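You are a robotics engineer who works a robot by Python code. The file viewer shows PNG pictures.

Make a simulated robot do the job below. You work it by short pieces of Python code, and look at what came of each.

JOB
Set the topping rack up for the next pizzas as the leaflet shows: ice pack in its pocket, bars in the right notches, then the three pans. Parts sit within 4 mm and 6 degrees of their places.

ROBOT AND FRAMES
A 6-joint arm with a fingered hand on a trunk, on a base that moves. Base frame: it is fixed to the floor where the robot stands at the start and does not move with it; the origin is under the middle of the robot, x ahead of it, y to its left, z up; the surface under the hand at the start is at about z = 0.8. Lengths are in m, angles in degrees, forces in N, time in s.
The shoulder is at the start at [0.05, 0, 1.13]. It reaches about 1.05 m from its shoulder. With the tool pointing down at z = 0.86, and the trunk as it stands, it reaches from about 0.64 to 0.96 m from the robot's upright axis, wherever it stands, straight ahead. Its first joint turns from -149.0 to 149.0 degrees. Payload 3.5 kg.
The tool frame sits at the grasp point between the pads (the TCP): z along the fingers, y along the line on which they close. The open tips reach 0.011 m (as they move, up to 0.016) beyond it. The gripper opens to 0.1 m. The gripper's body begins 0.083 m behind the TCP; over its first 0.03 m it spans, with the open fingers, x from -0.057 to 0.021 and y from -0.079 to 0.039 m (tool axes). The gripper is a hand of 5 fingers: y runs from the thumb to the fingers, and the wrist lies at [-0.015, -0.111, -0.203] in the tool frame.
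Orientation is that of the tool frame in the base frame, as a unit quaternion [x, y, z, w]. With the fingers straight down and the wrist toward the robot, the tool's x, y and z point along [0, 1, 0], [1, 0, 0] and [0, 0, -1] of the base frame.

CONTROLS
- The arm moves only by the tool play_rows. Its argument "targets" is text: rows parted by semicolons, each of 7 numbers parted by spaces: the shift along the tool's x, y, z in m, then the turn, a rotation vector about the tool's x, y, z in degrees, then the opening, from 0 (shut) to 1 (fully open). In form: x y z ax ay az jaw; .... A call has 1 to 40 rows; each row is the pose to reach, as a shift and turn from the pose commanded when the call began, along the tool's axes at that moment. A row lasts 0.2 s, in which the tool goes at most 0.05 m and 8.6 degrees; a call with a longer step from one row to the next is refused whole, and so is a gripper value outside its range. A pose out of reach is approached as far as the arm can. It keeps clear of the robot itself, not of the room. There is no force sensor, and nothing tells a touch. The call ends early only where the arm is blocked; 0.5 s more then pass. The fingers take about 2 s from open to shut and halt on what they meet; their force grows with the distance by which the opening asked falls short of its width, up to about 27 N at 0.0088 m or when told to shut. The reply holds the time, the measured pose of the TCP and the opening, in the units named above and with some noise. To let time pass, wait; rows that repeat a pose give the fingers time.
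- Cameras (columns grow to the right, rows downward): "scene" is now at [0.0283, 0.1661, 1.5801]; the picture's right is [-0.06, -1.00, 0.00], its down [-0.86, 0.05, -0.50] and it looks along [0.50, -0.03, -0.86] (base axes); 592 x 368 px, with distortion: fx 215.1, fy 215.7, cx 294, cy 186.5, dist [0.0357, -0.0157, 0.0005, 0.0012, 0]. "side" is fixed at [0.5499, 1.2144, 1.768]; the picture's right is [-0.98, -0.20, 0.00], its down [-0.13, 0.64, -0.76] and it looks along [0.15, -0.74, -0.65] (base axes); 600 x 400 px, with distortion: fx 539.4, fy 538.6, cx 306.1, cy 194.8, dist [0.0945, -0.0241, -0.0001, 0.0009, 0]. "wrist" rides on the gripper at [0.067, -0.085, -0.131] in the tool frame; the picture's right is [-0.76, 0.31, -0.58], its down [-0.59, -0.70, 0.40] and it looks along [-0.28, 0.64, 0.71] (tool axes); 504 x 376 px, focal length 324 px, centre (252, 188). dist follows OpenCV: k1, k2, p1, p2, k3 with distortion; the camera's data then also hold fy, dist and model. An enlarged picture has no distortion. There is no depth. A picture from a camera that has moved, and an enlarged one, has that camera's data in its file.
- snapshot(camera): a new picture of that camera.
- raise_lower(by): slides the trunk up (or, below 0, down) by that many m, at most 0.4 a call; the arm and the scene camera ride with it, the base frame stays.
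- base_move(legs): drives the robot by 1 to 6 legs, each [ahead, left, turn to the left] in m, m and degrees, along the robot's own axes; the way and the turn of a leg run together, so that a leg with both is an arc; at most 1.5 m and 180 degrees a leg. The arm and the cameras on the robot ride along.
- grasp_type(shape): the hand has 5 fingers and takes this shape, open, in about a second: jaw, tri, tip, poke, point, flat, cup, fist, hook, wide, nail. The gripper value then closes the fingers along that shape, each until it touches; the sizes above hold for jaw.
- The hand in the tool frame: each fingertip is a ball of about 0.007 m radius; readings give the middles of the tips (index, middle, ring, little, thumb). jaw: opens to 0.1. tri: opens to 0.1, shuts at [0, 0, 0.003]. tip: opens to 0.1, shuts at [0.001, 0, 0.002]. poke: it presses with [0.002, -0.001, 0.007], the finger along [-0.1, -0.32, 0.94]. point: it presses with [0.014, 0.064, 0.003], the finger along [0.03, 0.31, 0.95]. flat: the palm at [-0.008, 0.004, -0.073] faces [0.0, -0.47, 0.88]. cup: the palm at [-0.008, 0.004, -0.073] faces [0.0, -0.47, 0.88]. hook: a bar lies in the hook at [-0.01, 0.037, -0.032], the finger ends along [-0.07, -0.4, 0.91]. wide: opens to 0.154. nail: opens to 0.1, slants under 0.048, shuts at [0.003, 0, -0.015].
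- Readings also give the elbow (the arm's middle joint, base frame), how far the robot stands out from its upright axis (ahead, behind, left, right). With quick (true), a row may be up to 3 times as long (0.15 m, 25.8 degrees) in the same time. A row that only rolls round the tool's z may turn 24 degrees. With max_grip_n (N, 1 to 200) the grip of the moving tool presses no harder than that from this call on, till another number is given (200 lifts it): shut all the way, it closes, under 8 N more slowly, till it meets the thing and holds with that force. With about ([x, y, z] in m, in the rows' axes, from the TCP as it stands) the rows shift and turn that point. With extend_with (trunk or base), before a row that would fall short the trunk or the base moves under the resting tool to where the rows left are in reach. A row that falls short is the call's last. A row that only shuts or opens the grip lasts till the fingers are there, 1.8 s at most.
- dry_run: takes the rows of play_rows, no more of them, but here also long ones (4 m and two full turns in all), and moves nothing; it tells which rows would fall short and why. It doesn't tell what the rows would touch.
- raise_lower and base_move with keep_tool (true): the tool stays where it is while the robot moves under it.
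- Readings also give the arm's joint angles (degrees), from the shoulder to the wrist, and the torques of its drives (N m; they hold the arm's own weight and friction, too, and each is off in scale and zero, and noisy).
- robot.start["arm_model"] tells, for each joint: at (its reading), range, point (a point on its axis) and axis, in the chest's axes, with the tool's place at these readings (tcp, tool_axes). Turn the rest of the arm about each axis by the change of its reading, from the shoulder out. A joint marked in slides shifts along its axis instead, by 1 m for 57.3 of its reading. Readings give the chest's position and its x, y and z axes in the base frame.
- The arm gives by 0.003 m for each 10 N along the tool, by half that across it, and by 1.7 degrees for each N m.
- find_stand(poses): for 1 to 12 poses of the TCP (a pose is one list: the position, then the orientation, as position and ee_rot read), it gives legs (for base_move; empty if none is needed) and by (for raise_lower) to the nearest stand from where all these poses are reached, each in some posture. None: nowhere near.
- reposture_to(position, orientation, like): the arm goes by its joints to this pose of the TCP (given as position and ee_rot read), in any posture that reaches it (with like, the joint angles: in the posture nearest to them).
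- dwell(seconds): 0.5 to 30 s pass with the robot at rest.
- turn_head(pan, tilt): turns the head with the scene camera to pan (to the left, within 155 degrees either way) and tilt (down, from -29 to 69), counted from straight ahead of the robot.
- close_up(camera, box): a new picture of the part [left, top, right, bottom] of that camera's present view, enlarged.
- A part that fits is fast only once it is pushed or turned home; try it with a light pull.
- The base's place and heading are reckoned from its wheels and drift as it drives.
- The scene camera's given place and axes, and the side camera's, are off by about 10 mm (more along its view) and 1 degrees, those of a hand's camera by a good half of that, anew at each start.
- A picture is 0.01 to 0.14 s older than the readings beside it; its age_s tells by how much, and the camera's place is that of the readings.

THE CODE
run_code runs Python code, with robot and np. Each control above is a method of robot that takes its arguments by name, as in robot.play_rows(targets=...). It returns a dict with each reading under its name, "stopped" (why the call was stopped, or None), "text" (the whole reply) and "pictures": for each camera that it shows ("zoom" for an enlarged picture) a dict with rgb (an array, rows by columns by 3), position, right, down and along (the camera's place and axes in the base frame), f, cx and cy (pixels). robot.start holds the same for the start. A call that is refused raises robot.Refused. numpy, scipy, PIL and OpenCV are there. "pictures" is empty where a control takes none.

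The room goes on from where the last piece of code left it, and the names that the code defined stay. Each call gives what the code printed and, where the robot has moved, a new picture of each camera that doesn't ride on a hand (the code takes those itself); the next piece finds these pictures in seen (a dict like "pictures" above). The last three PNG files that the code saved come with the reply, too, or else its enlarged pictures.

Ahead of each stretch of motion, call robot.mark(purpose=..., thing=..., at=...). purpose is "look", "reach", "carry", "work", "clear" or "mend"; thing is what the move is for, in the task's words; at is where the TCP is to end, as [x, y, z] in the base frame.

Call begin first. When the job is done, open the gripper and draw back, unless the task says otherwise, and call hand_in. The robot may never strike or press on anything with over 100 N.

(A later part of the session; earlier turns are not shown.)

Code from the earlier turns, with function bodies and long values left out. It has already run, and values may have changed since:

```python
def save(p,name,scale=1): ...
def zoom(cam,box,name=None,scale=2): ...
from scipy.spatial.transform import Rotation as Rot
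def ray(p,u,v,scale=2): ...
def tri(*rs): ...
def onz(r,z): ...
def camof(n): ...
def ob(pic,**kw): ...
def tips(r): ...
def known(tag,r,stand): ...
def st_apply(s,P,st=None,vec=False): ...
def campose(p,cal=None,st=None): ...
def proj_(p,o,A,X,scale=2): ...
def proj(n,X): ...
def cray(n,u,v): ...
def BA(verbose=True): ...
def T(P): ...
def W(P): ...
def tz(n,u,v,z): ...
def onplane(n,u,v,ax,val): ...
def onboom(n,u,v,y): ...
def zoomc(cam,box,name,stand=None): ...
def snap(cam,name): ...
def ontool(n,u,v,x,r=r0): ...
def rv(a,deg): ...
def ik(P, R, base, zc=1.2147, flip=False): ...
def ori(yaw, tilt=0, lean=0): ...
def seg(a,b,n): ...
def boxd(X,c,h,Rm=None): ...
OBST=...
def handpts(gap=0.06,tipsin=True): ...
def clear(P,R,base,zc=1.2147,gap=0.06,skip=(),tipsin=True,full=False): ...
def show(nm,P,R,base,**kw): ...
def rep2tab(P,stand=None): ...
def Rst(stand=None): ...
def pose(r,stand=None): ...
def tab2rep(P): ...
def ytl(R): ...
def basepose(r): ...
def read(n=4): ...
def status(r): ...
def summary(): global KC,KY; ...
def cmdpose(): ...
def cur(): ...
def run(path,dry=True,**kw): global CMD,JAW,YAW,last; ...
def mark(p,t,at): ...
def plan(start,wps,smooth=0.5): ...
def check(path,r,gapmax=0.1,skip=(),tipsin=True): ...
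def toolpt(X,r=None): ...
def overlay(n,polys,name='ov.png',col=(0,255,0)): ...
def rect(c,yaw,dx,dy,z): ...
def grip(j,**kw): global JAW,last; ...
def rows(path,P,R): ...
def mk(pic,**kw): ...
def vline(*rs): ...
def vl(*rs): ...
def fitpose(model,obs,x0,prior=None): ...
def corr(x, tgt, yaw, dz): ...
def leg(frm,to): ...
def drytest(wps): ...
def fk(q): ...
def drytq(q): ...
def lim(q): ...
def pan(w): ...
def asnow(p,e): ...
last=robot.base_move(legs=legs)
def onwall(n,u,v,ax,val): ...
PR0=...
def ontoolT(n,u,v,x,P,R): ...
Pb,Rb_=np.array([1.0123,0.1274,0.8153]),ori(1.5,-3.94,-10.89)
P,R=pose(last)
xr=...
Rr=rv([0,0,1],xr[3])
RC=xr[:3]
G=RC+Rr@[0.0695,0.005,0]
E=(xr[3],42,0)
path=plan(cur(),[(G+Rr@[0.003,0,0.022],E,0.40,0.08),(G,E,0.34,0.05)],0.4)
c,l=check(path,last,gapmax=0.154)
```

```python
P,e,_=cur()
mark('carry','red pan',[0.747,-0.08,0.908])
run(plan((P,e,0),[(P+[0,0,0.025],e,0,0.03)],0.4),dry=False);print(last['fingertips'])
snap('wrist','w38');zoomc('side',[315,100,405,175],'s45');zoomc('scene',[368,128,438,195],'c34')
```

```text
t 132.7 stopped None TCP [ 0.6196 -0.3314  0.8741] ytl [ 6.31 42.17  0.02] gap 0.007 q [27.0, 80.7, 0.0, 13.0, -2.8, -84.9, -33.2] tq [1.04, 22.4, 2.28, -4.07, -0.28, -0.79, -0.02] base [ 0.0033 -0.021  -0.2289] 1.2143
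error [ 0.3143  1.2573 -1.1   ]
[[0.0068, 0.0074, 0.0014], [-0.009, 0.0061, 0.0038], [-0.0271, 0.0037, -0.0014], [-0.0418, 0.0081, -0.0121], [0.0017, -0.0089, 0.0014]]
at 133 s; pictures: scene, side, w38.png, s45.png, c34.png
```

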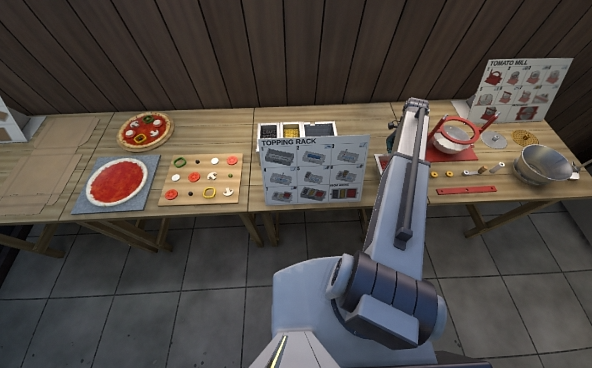

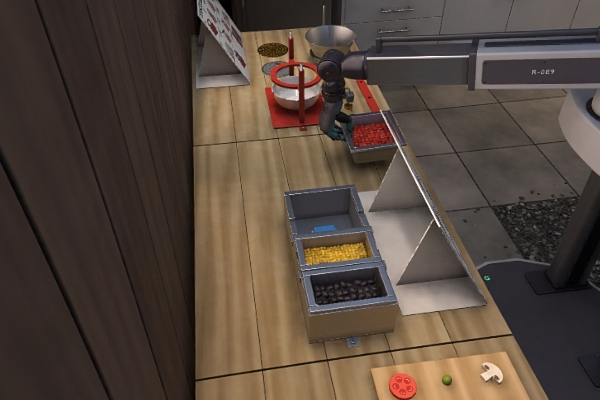

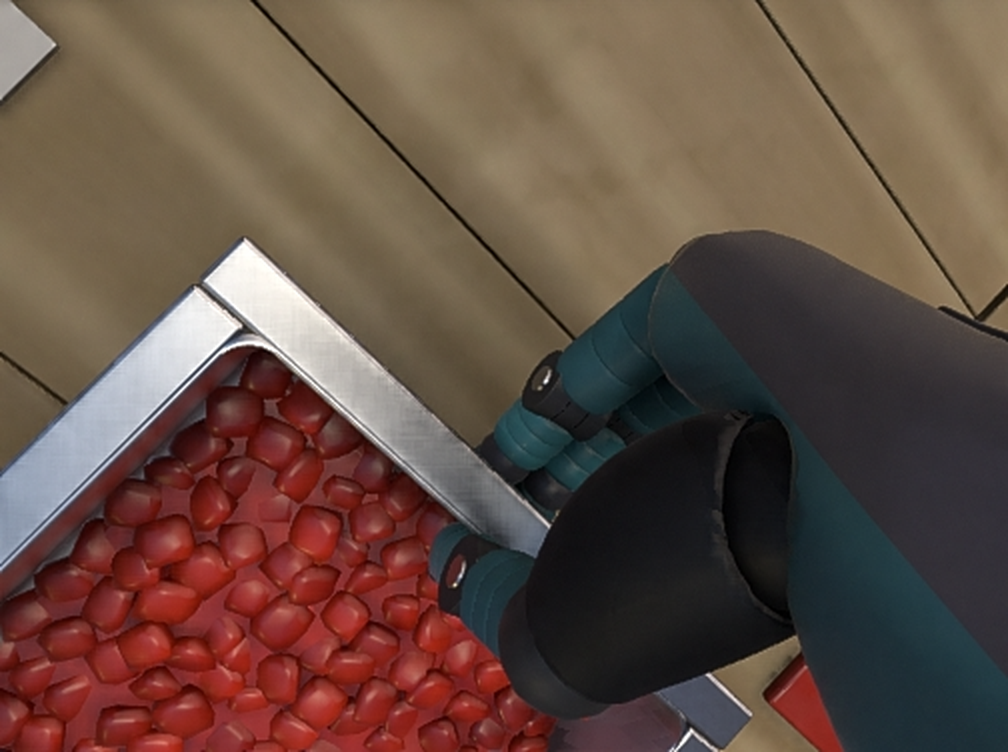

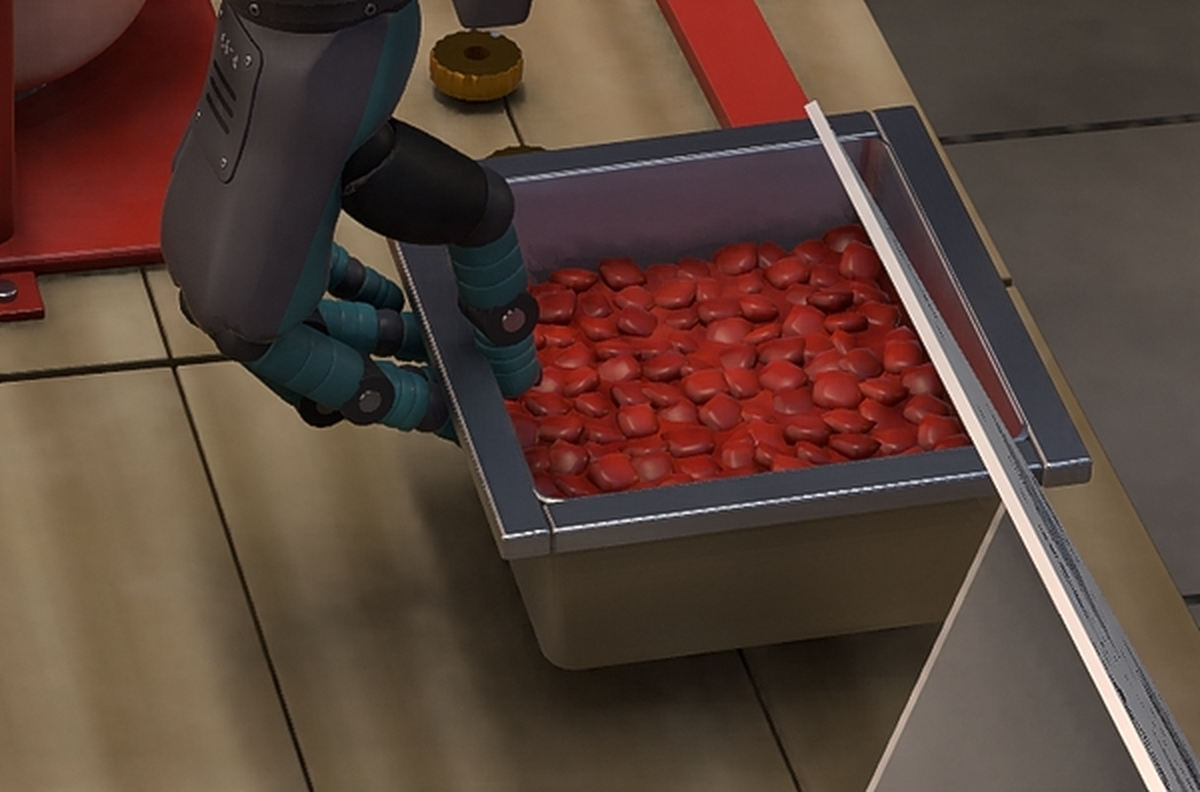

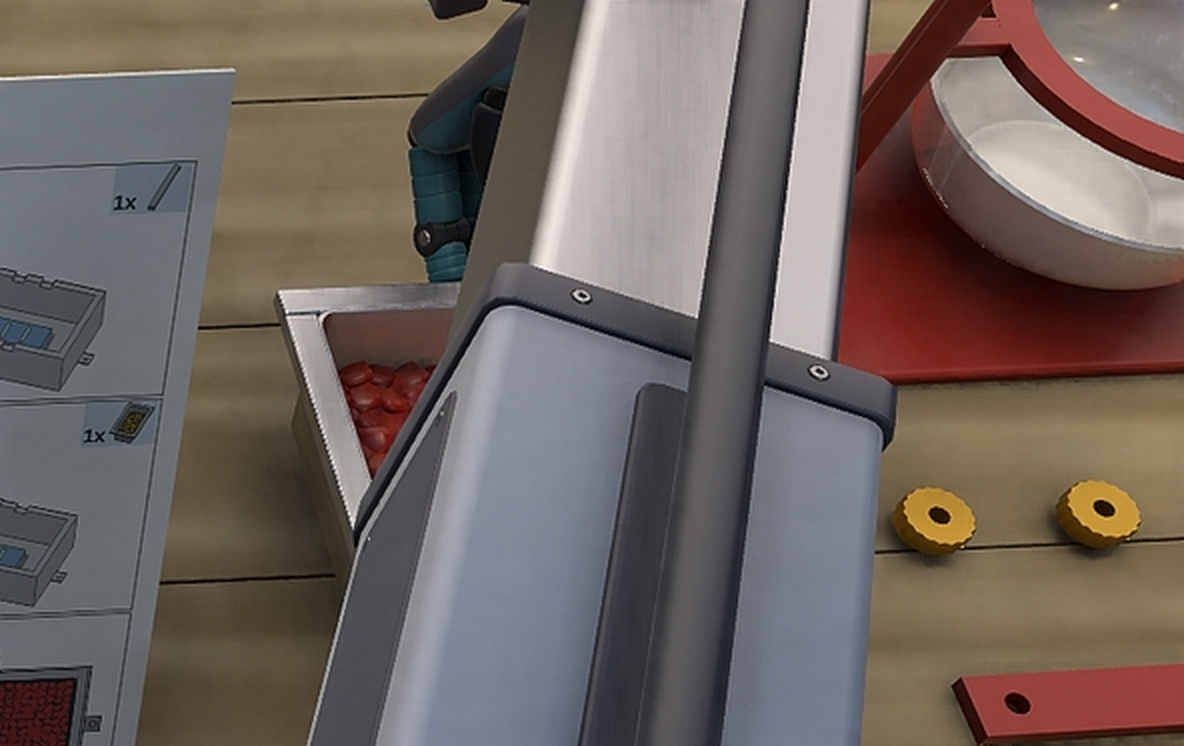

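```python
xr=fitpose(PR0,mk('s45',FL=(502,541),NL=(1091,461),NR=(914,105))+mk('c34',FL=(277,290))+mk('w38',FL=(245,236),FR=(752,715)),[0.55,-0.34,0.89,0,0,0])
P,R=pose(last);Rm=Rot.from_euler('ZYX',xr[3:],degrees=True).as_matrix()
print([Rm.T@(rep2tab(t)-xr[:3]) for t in tips(last)])
HC=R.T@(xr[:3]-P);HR=R.T@Rm
BODY=np.array([[a*0.08,b*0.0875,z] for a in(-1,-.5,0,.5,1) for b in(-1,-.5,0,.5,1) for z in(0,-0.007)]+[[a*0.064,b*0.071,-0.064] for a in(-1,-.5,0,.5,1) for b in(-1,-.5,0,.5,1)])
def tcpfor(c,yaw,pitch=0,roll=0):
    Rp=Rot.from_euler('ZYX',[yaw,pitch,roll],degrees=True).as_matrix();Rt=Rp@HR.T;return np.array(c)-Rt@HC,ytl(Rt)
def pancheck(path):
    w={}
    obs=dict(OBST);obs['pans']=(np.array([0.752,0.18,0.87]),np.array([0.088,0.108,0.0323]),None);obs['table']=(np.array([0.75,0,0.7]),np.array([0.33,2,0.101]),None)
    for i,k in enumerate(path):
        Rt=ori(*k[3:6]);X=k[:3]+(HC+BODY@HR.T)@Rt.T
        for a,(c,h,Rq) in obs.items():
            d=boxd(X,c,h,Rq).min()
            if d<w.get(a,(9,))[0]: w[a]=(d,i)
    print('pan',[(a,round(w[a][0]*1000),w[a][1]) for a in sorted(w,key=lambda a:w[a][0])[:6]])
P,e,_=cur()
wp=[(*tcpfor((0.585,-0.34,0.945),-6),0,0.1),(*tcpfor((0.69,-0.27,0.99),-50),0,0.13,30),(*tcpfor((0.748,-0.12,0.995),-86),0,0.15,30),(*tcpfor((0.7513,-0.012,0.99),-90.2),0,0.12),(*tcpfor((0.7513,-0.012,0.975),-90.2),0,0.06)]
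for w_ in wp: print(w_[0],w_[1])
path=plan((P,e,0),wp,0.8)
c,l=check(path,last);pancheck(path)
print(robot.dry_run(targets=rows(path,*cmdpose()))['text'])
```

```text
pose [ 0.5526 -0.333   0.8918 -0.6775  2.7974 -1.3748] sd [0.0002 0.0004 0.0004 0.1298 0.2143 0.177 ] res [-0.7 -0.2 -0.8  0.4 -0.8 -0.5  0.3 -0.2 -1.   0.4 -1.   0.4]
[array([ 0.0717,  0.0102, -0.0199]), array([ 0.0711, -0.0058, -0.0213]), array([ 0.0748, -0.0237, -0.016 ]), array([ 0.0866, -0.0371, -0.0108]), array([ 0.0598,  0.0034, -0.0097])]
[ 0.6527 -0.3443  0.9307] [ 0.9805 39.2287  1.0425]
[ 0.7357 -0.3201  0.9757] [-43.0195  39.2287   1.0425]
[ 0.7555 -0.1874  0.9807] [-79.0195  39.2287   1.0425]
[ 0.7538 -0.0797  0.9757] [-83.2195  39.2287   1.0425]
[ 0.7538 -0.0797  0.9607] [-83.2195  39.2287   1.0425]
27 rows; lim (np.float64(11.7), 11, array([ 25.9,  88.6,   0. ,  16.7,   1.5, -90.6,  11.4])) [('hand-rackR', 49, 26), ('hand-rackN', 72, 26), ('hand-leaf', 81, 0), ('hand-rackF', 82, 26)]
pan [('rackR', 15, 26), ('rackF', 15, 26), ('rackN', 16, 26), ('pans', 22, 26), ('table', 25, 0), ('gus', 30, 17)]
every row is in reach
fingertips at the last pose, as now bent (base frame): [[0.738, 0.203, 0.955], [0.723, 0.197, 0.953], [0.708, 0.188, 0.959], [0.7, 0.171, 0.964], [0.728, 0.211, 0.965]]
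at 133 s; pictures: scene, side
```

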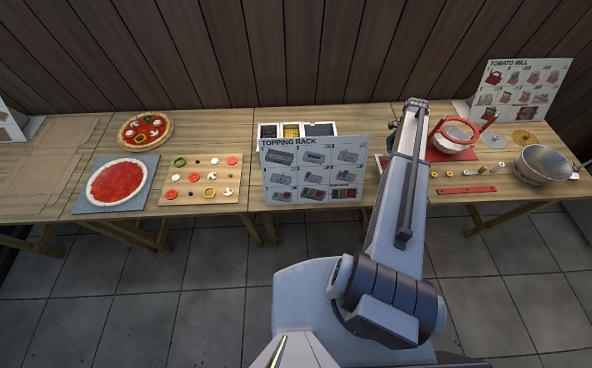

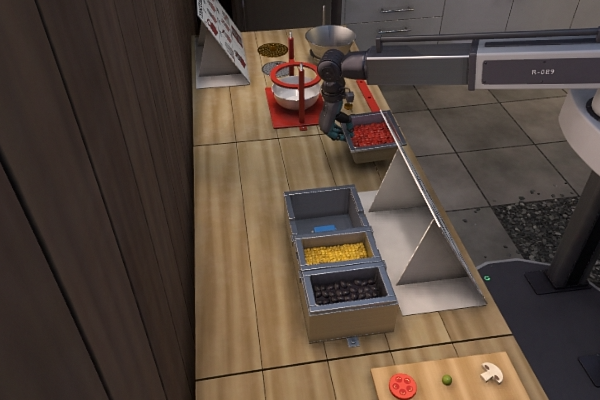

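```python
wp=[(*tcpfor((0.59,-0.345,0.945),-6),0,0.1),(*tcpfor((0.70,-0.28,0.99),-50),0,0.13,30),(*tcpfor((0.757,-0.13,0.997),-86),0,0.15,30),(*tcpfor((0.7513,-0.014,0.992),-90.2),0,0.12),(*tcpfor((0.7513,-0.014,0.978),-90.2),0,0.06)]
path=plan(cur(),wp,0.8)
c,l=check(path,last);pancheck(path);assert c>0.012 and l>1
assert run(path) is not None
print(last['fingertips'])
snap('wrist','w39');zoomc('side',[270,150,400,260],'s46');zoomc('scene',[285,90,375,150],'c35')
```

```text
27 rows; lim (np.float64(8.1), 11, array([ 26.2,  88.7,   0. ,  17.4,   1.5, -90.6,  11.2])) [('hand-rackR', 52, 26), ('hand-rackN', 74, 26), ('hand-leaf', 81, 0), ('boom-leaf', 84, 0)]
pan [('rackR', 17, 26), ('rackF', 18, 26), ('rackN', 18, 26), ('pans', 25, 26), ('table', 25, 0), ('gus', 40, 17)]
t 139.3 stopped None TCP [ 0.7562 -0.0809  0.9631] ytl [-83.16  39.19   0.88] gap 0.0052 q [8.4, 88.1, 0.0, 12.4, 2.4, -87.9, 74.3] tq [1.04, 23.45, 2.26, -0.25, 0.48, -0.13, 0.01] base [ 0.0044 -0.0205 -0.2289] 1.2148
error [ 2.3849  0.861  -0.5992]
[[0.0049, 0.0067, 0.0023], [-0.0104, 0.0055, 0.0043], [-0.0275, 0.0045, -0.0002], [-0.0435, 0.0068, -0.0117], [-0.001, -0.0103, 0.002]]
at 139 s; pictures: scene, side, w39.png, s46.png, c35.png
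```

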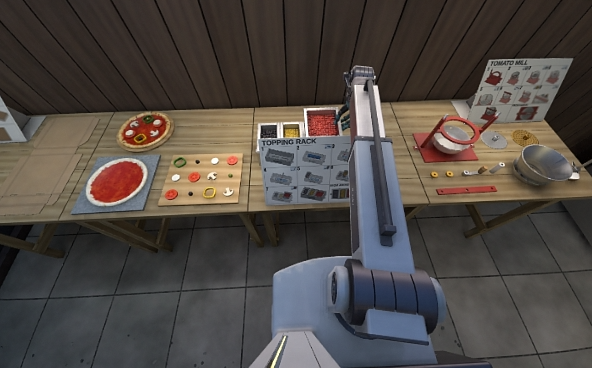

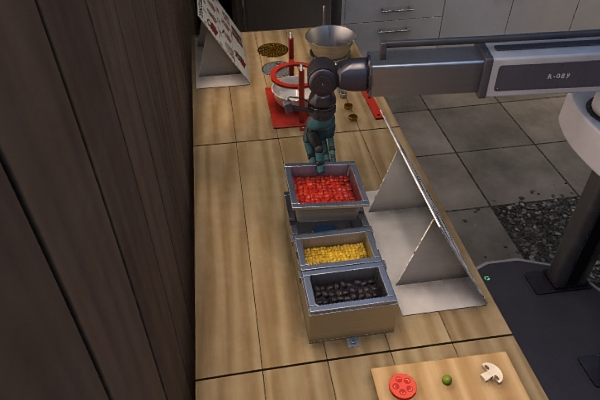

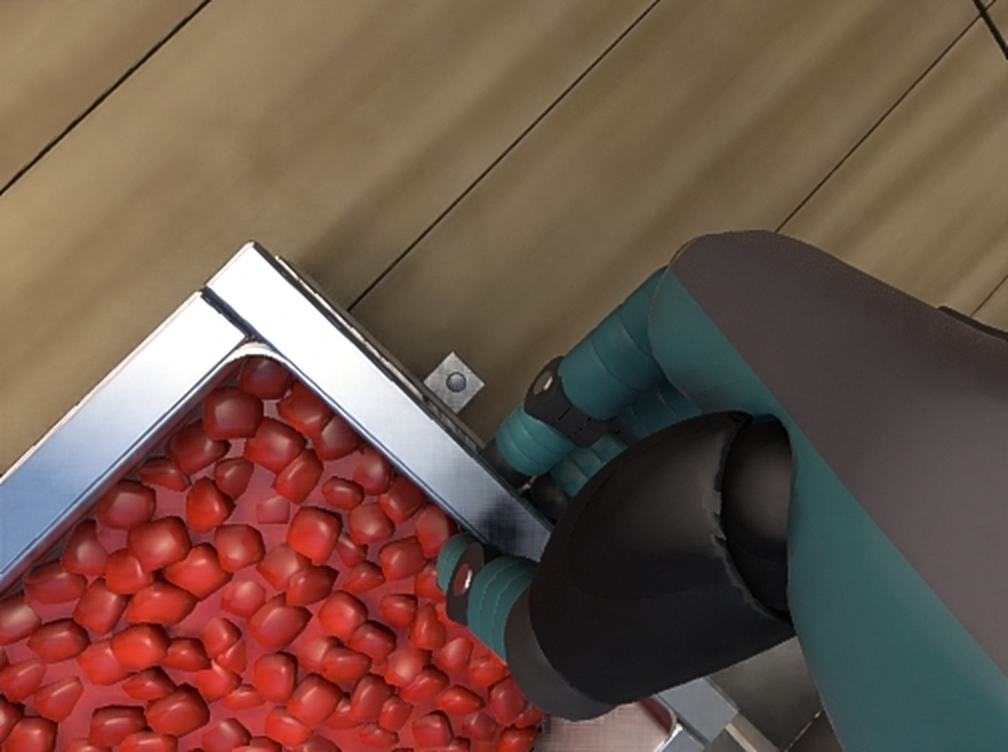

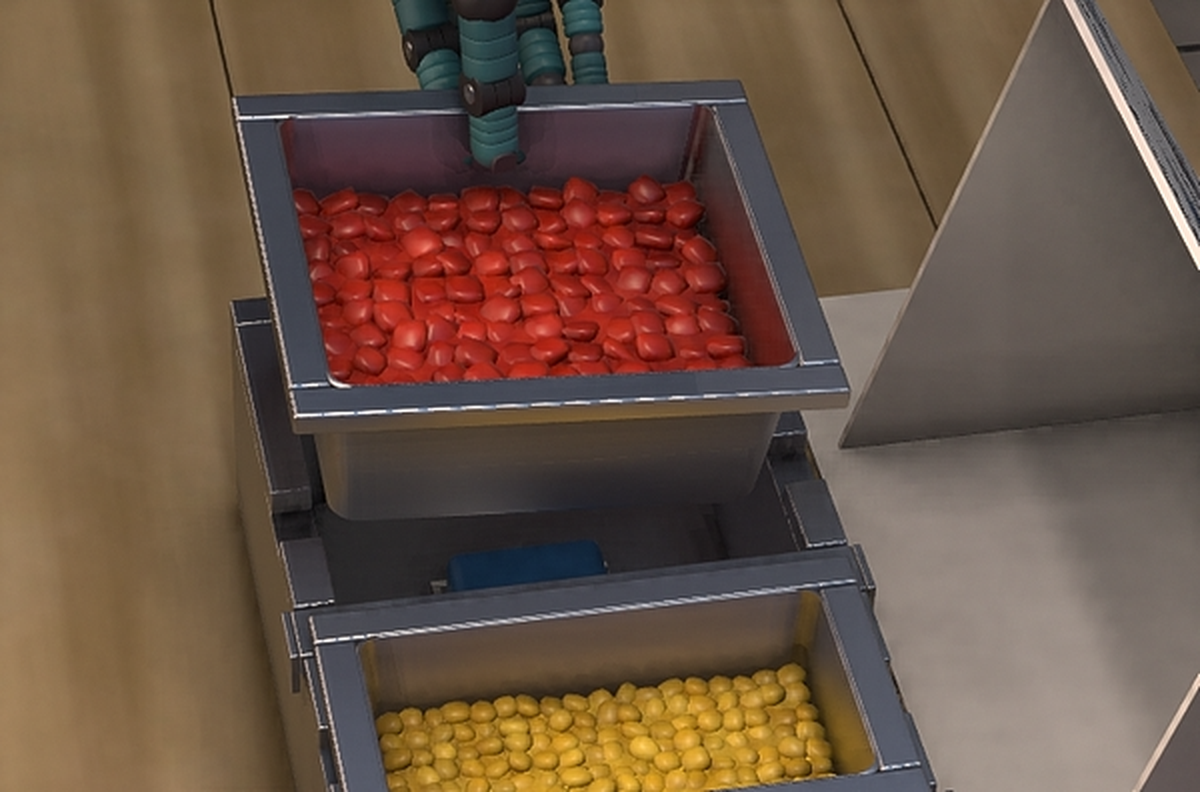

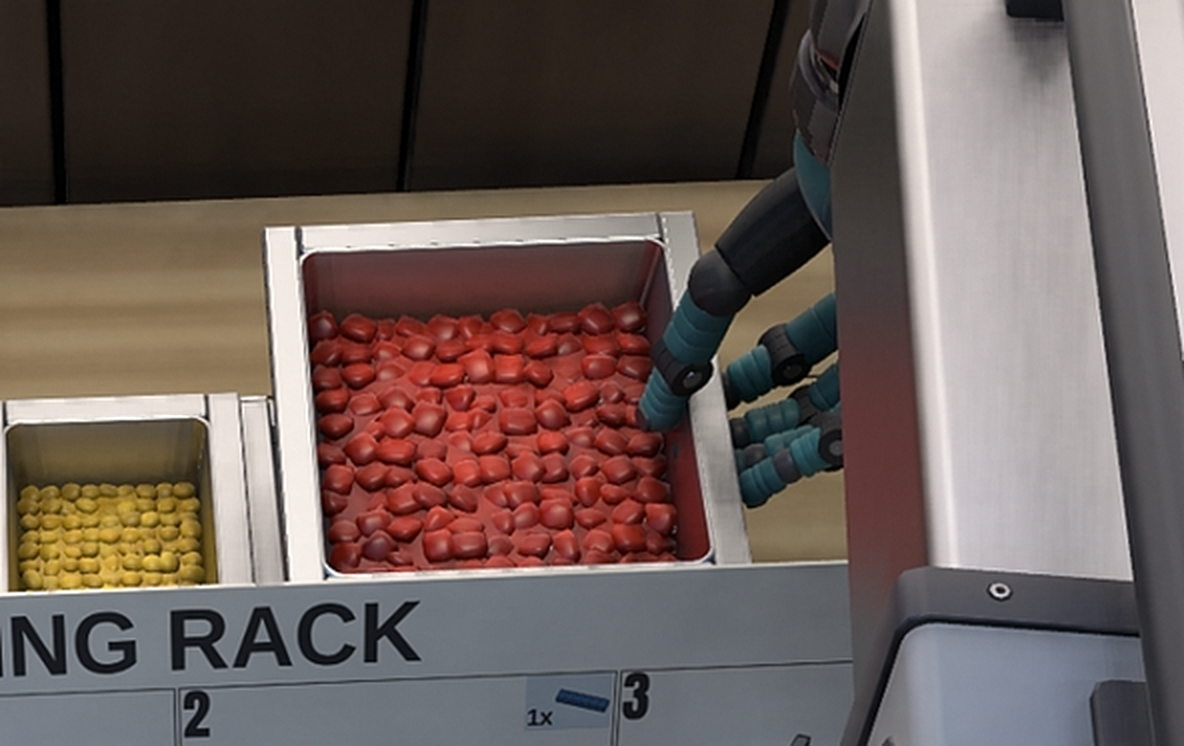

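```python
import inspect
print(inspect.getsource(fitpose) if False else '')
obs=mk('s46',FL=(233,98),FR=(741,80),NL=(295,419),NR=(849,390)) if False else None
print(PR0)
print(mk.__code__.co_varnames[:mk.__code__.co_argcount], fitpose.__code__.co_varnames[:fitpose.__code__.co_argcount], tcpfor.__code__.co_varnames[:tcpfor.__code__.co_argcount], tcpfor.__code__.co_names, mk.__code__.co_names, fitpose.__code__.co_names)
print(cur()); status(last) if status.__code__.co_argcount else status()
```

```text
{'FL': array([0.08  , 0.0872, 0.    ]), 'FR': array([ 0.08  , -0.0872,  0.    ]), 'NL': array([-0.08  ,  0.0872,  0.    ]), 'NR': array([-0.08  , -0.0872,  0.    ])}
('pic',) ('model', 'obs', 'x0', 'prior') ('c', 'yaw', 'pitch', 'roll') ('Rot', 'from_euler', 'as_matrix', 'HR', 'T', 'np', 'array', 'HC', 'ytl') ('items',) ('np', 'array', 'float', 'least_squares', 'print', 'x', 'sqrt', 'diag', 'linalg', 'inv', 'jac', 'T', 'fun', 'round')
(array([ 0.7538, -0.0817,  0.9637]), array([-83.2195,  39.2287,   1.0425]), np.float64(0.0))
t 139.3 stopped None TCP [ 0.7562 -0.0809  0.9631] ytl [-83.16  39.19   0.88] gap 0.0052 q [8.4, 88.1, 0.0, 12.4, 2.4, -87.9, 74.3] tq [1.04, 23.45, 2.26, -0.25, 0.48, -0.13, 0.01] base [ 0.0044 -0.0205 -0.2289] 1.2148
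at 139 s; pictures: none, as the robot has not moved
```

```python
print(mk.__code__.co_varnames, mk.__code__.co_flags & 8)
obs=mk('s46',FL=(233,98),FR=(741,80),NL=(295,419),NR=(849,390))+mk('c35',NL=(265,228),FL=(693,212))+mk('w39',FL=(250,240),FR=(739,713))
xr=fitpose(PR0,obs,[0.752,-0.014,0.978,-90,0,0])
print(xr)
print(HC,HR)
```

```text
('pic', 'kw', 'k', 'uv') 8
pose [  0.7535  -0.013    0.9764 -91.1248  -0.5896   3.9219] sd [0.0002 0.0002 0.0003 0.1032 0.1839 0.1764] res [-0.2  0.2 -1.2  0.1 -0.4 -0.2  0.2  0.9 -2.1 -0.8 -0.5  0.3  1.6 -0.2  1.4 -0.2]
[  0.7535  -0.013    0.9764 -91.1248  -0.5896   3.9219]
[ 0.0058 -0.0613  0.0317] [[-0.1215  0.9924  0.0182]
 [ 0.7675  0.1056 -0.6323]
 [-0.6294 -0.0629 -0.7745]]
at 139 s; pictures: none, as the robot has not moved
```

```python
zoomc('side',[275,175,410,320],'s47')
zoomc('scene',[270,80,390,170],'c36')
snap('wrist','w40')
```

```text
at 139 s; pictures: s47.png, c36.png, w40.png
```

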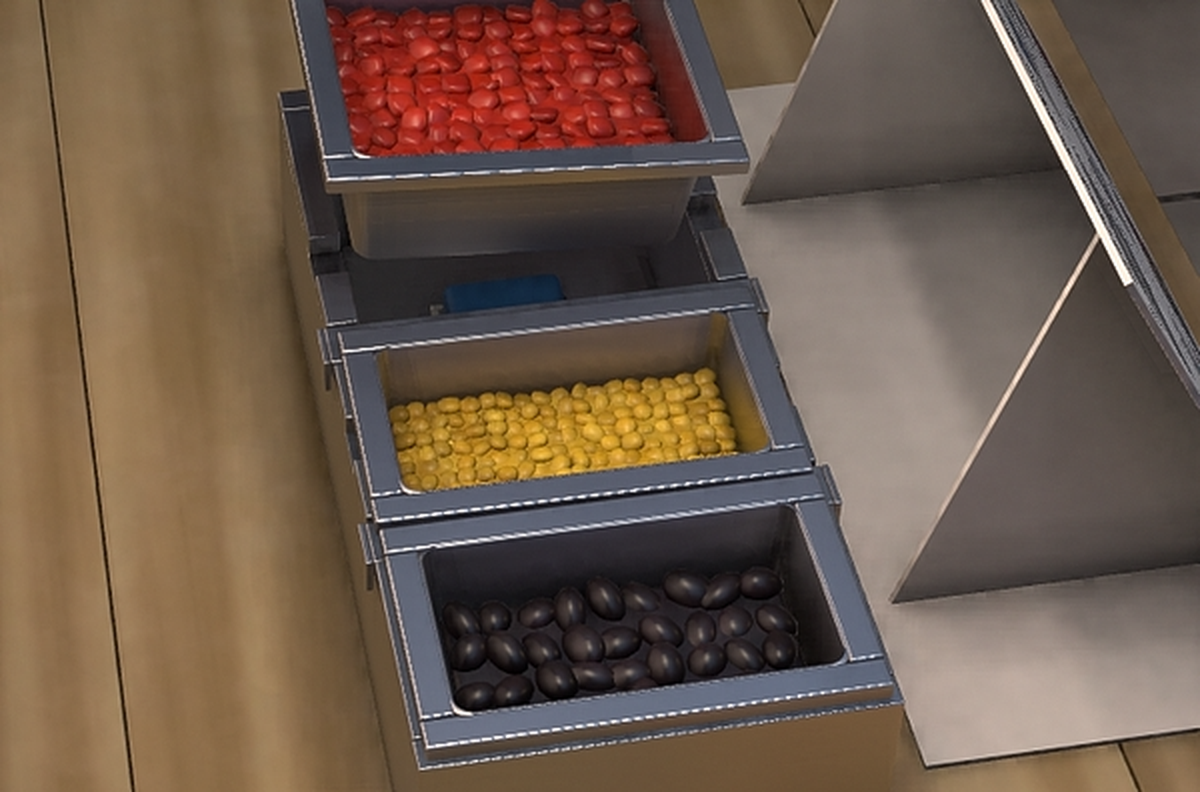

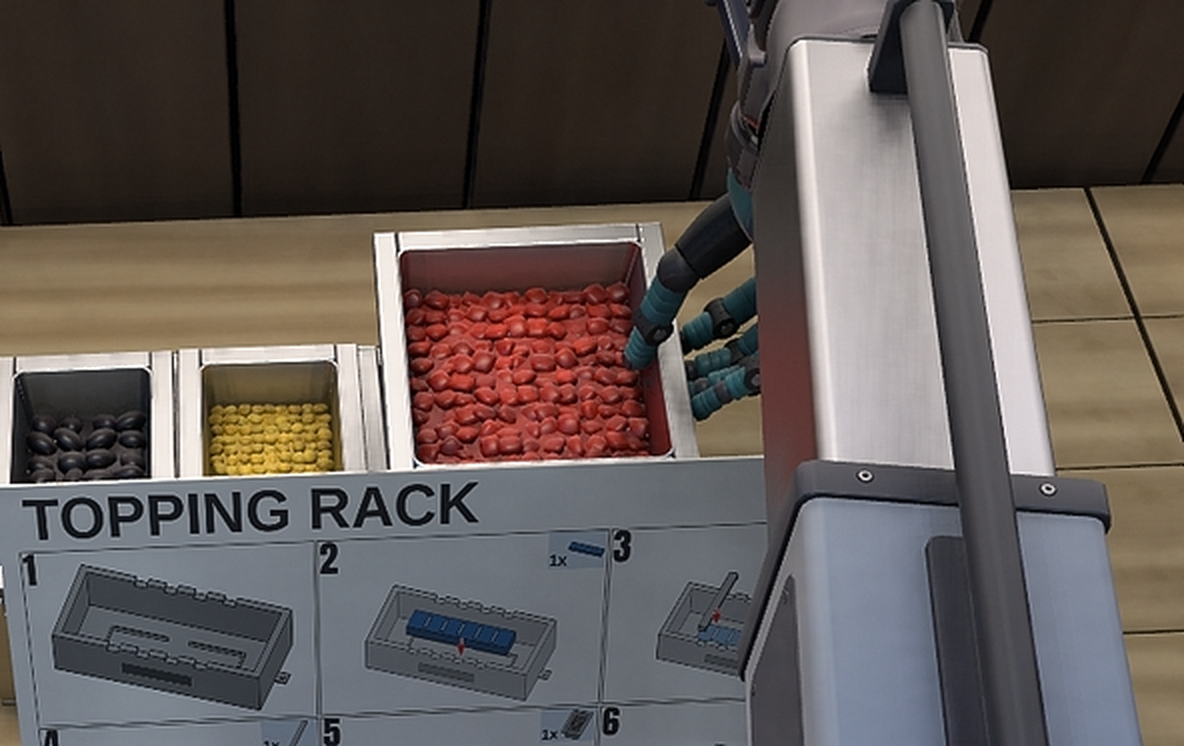

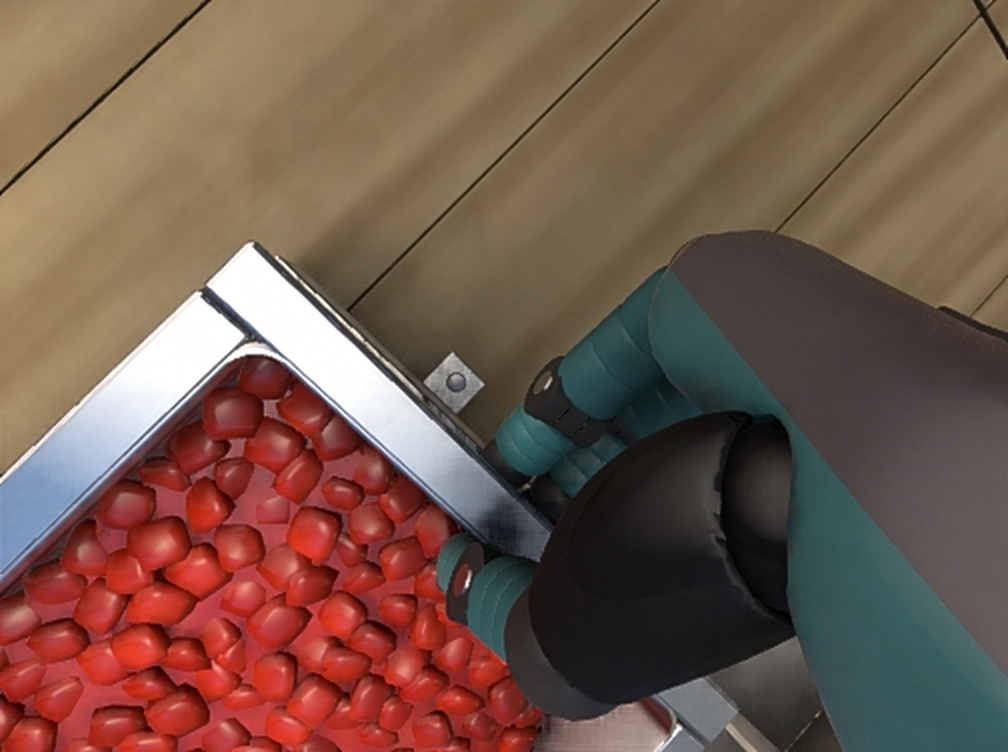

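```python
from scipy.spatial.transform import Rotation as Rot
P,R=pose(last)
HC_old,HR_old=HC.copy(),HR.copy()
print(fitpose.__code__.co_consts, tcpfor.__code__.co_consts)
Rm=Rot.from_euler('ZYX',xr[3:],degrees=True).as_matrix()
HC=R.T@(xr[:3]-P); HR=R.T@Rm
print(HC,HC_old, np.degrees(Rot.from_matrix(HR_old.T@HR).as_rotvec()))
print(tcpfor(xr[:3],*xr[3:]))
for c,y,p in [((0.7513,-0.0105,0.955),-90.2,0),((0.7513,-0.0105,0.935),-90.2,-3),((0.7513,-0.0105,0.913),-90.2,-7.5)]:
    print(tcpfor(c,y,p,0))
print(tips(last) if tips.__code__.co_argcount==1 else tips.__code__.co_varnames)
```

```text
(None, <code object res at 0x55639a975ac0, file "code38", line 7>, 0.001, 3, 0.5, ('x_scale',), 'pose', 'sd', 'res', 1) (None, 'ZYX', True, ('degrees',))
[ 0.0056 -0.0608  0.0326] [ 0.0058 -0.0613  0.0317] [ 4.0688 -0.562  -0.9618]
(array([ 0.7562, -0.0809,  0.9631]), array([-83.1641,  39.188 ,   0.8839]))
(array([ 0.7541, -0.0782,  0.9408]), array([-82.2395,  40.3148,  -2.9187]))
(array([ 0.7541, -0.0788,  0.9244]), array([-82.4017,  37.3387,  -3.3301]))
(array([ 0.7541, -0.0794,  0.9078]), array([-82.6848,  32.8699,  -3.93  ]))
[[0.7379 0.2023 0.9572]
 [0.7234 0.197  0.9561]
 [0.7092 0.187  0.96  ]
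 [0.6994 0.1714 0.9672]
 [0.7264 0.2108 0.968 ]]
at 139 s; pictures: none, as the robot has not moved
```

```python
ft=np.array(last['fingertips'])
print('tips in pan frame (x toward gripped side, y far, z up)')
tp=(ft-HC)@HR
print(tp.round(4))
def tipsat(c,y,p,r=0):
    Rm=Rot.from_euler('ZYX',[y,p,r],degrees=True).as_matrix()
    return (np.array(c)+tp@Rm.T)
def cornersat(c,y,p,r=0):
    Rm=Rot.from_euler('ZYX',[y,p,r],degrees=True).as_matrix()
    return {k:(np.array(c)+Rm@v).round(4) for k,v in PR0.items()}
print(tipsat(xr[:3],*xr[3:]).round(4))
print(tipsat((0.7513,-0.0105,0.913),-90.2,-7.5).round(4), cornersat((0.7513,-0.0105,0.913),-90.2,-7.5))
print(BODY.shape, BODY.min(0), BODY.max(0))
print(BODY.round(4)[:40])
```

```text
tips in pan frame (x toward gripped side, y far, z up)
[[ 0.0706  0.0081 -0.0205]
 [ 0.0705 -0.0074 -0.0205]
 [ 0.075  -0.0238 -0.0156]
 [ 0.0863 -0.0379 -0.0075]
 [ 0.0587  0.0011 -0.009 ]]
[[ 0.7616 -0.084   0.9572]
 [ 0.7462 -0.0836  0.9561]
 [ 0.7294 -0.0877  0.96  ]
 [ 0.7145 -0.0986  0.9672]
 [ 0.754  -0.0718  0.968 ]]
[[ 0.7592 -0.0832  0.9019]
 [ 0.7437 -0.0831  0.9019]
 [ 0.7273 -0.0868  0.9074]
 [ 0.7131 -0.0969  0.9169]
 [ 0.7522 -0.0699  0.9117]] {'FL': array([ 0.8382, -0.0901,  0.9234]), 'FR': array([ 0.6638, -0.0895,  0.9234]), 'NL': array([0.8388, 0.0685, 0.9026]), 'NR': array([0.6644, 0.0691, 0.9026])}
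(75, 3) [-0.08   -0.0875 -0.064 ] [0.08   0.0875 0.    ]
[[-0.08   -0.0875  0.    ]
 [-0.08   -0.0875 -0.007 ]
 [-0.08   -0.0438  0.    ]
 [-0.08   -0.0438 -0.007 ]
 [-0.08    0.      0.    ]
 [-0.08    0.     -0.007 ]
 [-0.08    0.0438  0.    ]
 [-0.08    0.0438 -0.007 ]
 [-0.08    0.0875  0.    ]
 [-0.08    0.0875 -0.007 ]
 [-0.04   -0.0875  0.    ]
 [-0.04   -0.0875 -0.007 ]
 [-0.04   -0.0438  0.    ]
 [-0.04   -0.0438 -0.007 ]
 [-0.04    0.      0.    ]
 [-0.04    0.     -0.007 ]
 [-0.04    0.0438  0.    ]
 [-0.04    0.0438 -0.007 ]
 [-0.04    0.0875  0.    ]
 [-0.04    0.0875 -0.007 ]
 [ 0.     -0.0875  0.    ]
 [ 0.     -0.0875 -0.007 ]
 [ 0.     -0.0438  0.    ]
 [ 0.     -0.0438 -0.007 ]
 [ 0.      0.      0.    ]
 [ 0.      0.     -0.007 ]
 [ 0.      0.0438  0.    ]
 [ 0.      0.0438 -0.007 ]
 [ 0.      0.0875  0.    ]
 [ 0.      0.0875 -0.007 ]
 [ 0.04   -0.0875  0.    ]
 [ 0.04   -0.0875 -0.007 ]
 [ 0.04   -0.0438  0.    ]
 [ 0.04   -0.0438 -0.007 ]
 [ 0.04    0.      0.    ]
 [ 0.04    0.     -0.007 ]
 [ 0.04    0.0438  0.    ]
 [ 0.04    0.0438 -0.007 ]
 [ 0.04    0.0875  0.    ]
 [ 0.04    0.0875 -0.007 ]]
at 139 s; pictures: none, as the robot has not moved
```

```python
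print(BODY[BODY[:,2]<-0.06].round(4)[:6], BODY[(BODY[:,2]>-0.06)&(BODY[:,2]<-0.008)].round(4)[:6])
Pc,ec,jc=cur(); Pm,Rm_=pose(last)
off=Pm-Pc; print(off)
p1,e1=tcpfor((0.7513,-0.0105,0.966),-90.2,-0.6,0)
p2,e2=tcpfor((0.7513,-0.0100,0.938),-90.2,-3,0)
path=plan(cur(),[(p1-off*0.6,e1,0,0.04,12),(p2-off*0.6,e2,0,0.05,10)],1) 
print(np.array(path).round(4))
print(check(path,last,gapmax=0.154,tipsin=True)); pancheck(path)
```

```text
[[-0.064  -0.071  -0.064 ]
 [-0.064  -0.0355 -0.064 ]
 [-0.064   0.     -0.064 ]
 [-0.064   0.0355 -0.064 ]
 [-0.064   0.071  -0.064 ]
 [-0.032  -0.071  -0.064 ]] []
[ 0.0024  0.0009 -0.0006]
[[  0.7538  -0.0816   0.963  -83.1624  39.2582   0.7991   0.    ]
 [  0.7536  -0.0811   0.9614 -83.02    39.3271   0.1906   0.    ]
 [  0.7534  -0.0806   0.9582 -82.859   39.2982  -0.5382   0.    ]
 [  0.7532  -0.0801   0.9535 -82.7064  39.1139  -1.2893   0.    ]
 [  0.753   -0.0796   0.9473 -82.5614  38.7966  -2.0579   0.    ]
 [  0.7528  -0.0791   0.941  -82.4266  38.4583  -2.7891   0.    ]
 [  0.7527  -0.0789   0.9357 -82.3676  38.0814  -3.1968   0.    ]
 [  0.7527  -0.0788   0.9314 -82.3823  37.691   -3.2815   0.    ]
 [  0.7527  -0.0788   0.9288 -82.3962  37.4381  -3.3164   0.    ]
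 [  0.7527  -0.0788   0.9277 -82.4017  37.3387  -3.3301   0.    ]]
10 rows; lim (np.float64(25.7), 5, array([  7.7,  86.3,   0. ,  13. ,   0.6, -89.3,  74.5])) [('hand-rackR', 17, 9), ('hand-rackN', 49, 9), ('boom-leaf', 65, 9), ('hand-rackF', 66, 9)]
(np.float64(0.017243005003922257), np.float64(25.7))
pan [('rackR', 1, 9), ('rackF', 5, 4), ('rackN', 5, 9), ('pans', 21, 3), ('gus', 57, 4), ('table', 70, 9)]
at 139 s; pictures: none, as the robot has not moved
```

```python
import cv2
from PIL import Image
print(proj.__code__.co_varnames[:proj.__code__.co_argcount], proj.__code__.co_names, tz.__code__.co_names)
zoomc('side',[295,180,375,235],'s48')
```

```text
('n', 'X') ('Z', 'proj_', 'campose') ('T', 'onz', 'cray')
at 139 s; pictures: s48.png
```

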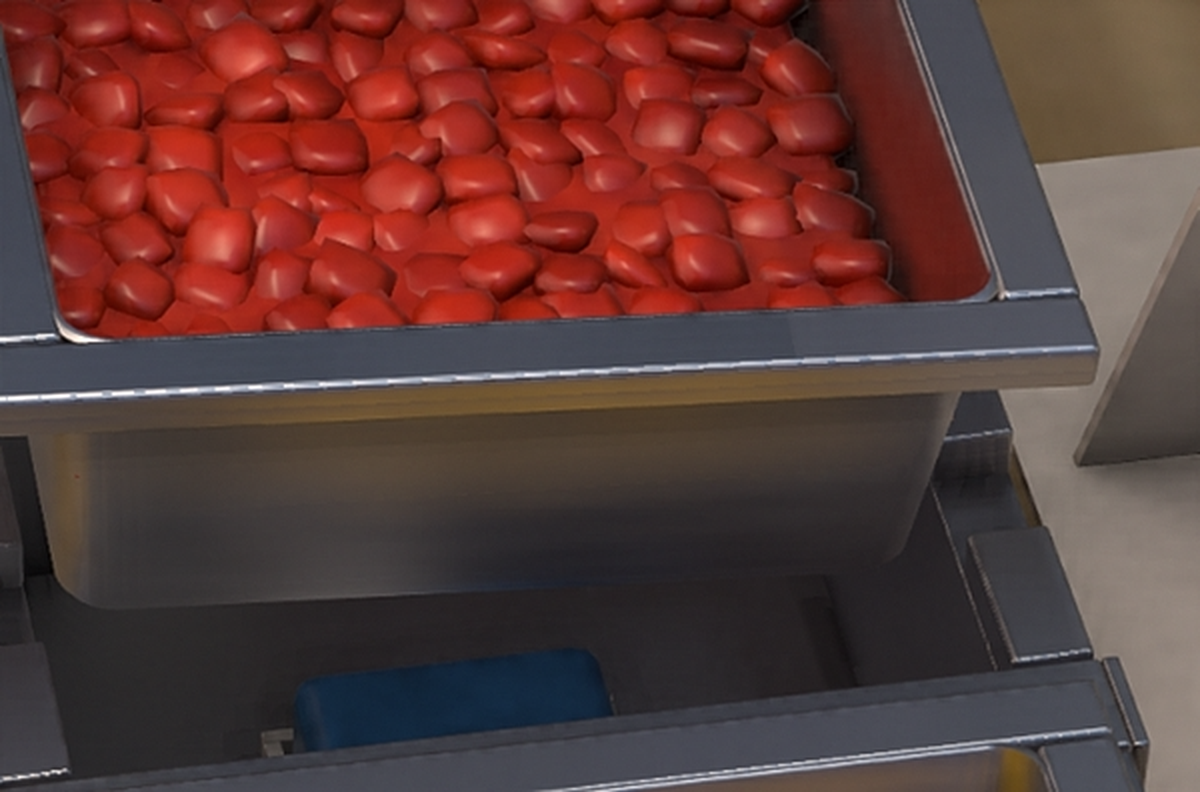

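```python
Rm=Rot.from_euler('ZYX',xr[3:],degrees=True).as_matrix()
def pj(n,X):
    try:
        return np.array(proj(n,W(np.array(X))))
    except Exception as ex:
        return str(ex)
print(pj('s48',xr[:3]+Rm@PR0['NR']), proj('s48',xr[:3]+Rm@PR0['NR']))
for hx,hy,z in [(-0.064,0.071,-0.064),(-0.060,0.067,-0.064),(-0.056,0.063,-0.064),(-0.066,0.073,-0.02),(-0.064,0.071,-0.02)]:
    print(hx,hy,z,[pj('s48',xr[:3]+Rm@np.array([hx,s*hy,z])) for s in (1,-1)])
```

```text
[[1097.4987  350.6228]] [[ 858.3868 -560.5377]]
-0.064 0.071 -0.064 [array([[ 55.5826, 629.9994]]), array([[920.3983, 583.5668]])]
-0.06 0.067 -0.064 [array([[ 76.9265, 611.3757]]), array([[891.1457, 567.9513]])]
-0.056 0.063 -0.064 [array([[ 98.1467, 592.8599]]), array([[862.0018, 552.3938]])]
-0.066 0.073 -0.02 [array([[ 61.0736, 435.4358]]), array([[971.6773, 390.1694]])]
-0.064 0.071 -0.02 [array([[ 72.0217, 426.166 ]]), array([[956.6343, 382.3498]])]
at 139 s; pictures: none, as the robot has not moved
```

```python
p1,e1=tcpfor((0.7513,-0.0100,0.966),-90.2,-0.6,0)
p2,e2=tcpfor((0.7513,-0.0092,0.932),-90.2,-3,0)
path=plan(cur(),[(p1-off*0.6,e1,0,0.05,12),(p2-off*0.6,e2,0,0.05,10)],1) 
mark('carry','red topping pan into the right bay',p2)
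run(path,dry=False)
status(last)
zoomc('side',[275,160,410,270],'s49')
zoomc('scene',[285,90,375,150],'c37')
snap('wrist','w41')
```

```text
t 141.8 stopped None TCP [ 0.7542 -0.0783  0.9202] ytl [-82.59  37.47  -3.36] gap 0.0061 q [7.3, 84.9, 0.0, 13.3, -0.3, -88.3, 75.1] tq [1.06, 23.39, 2.18, -2.04, 0.34, -0.24, -0.03] base [ 0.0044 -0.0205 -0.2289] 1.2148
error [ 1.5067 -0.2374 -1.5174]
t 141.8 stopped None TCP [ 0.7542 -0.0783  0.9202] ytl [-82.59  37.47  -3.36] gap 0.0061 q [7.3, 84.9, 0.0, 13.3, -0.3, -88.3, 75.1] tq [1.06, 23.39, 2.18, -2.04, 0.34, -0.24, -0.03] base [ 0.0044 -0.0205 -0.2289] 1.2148
at 142 s; pictures: scene, side, s49.png, c37.png, w41.png
```

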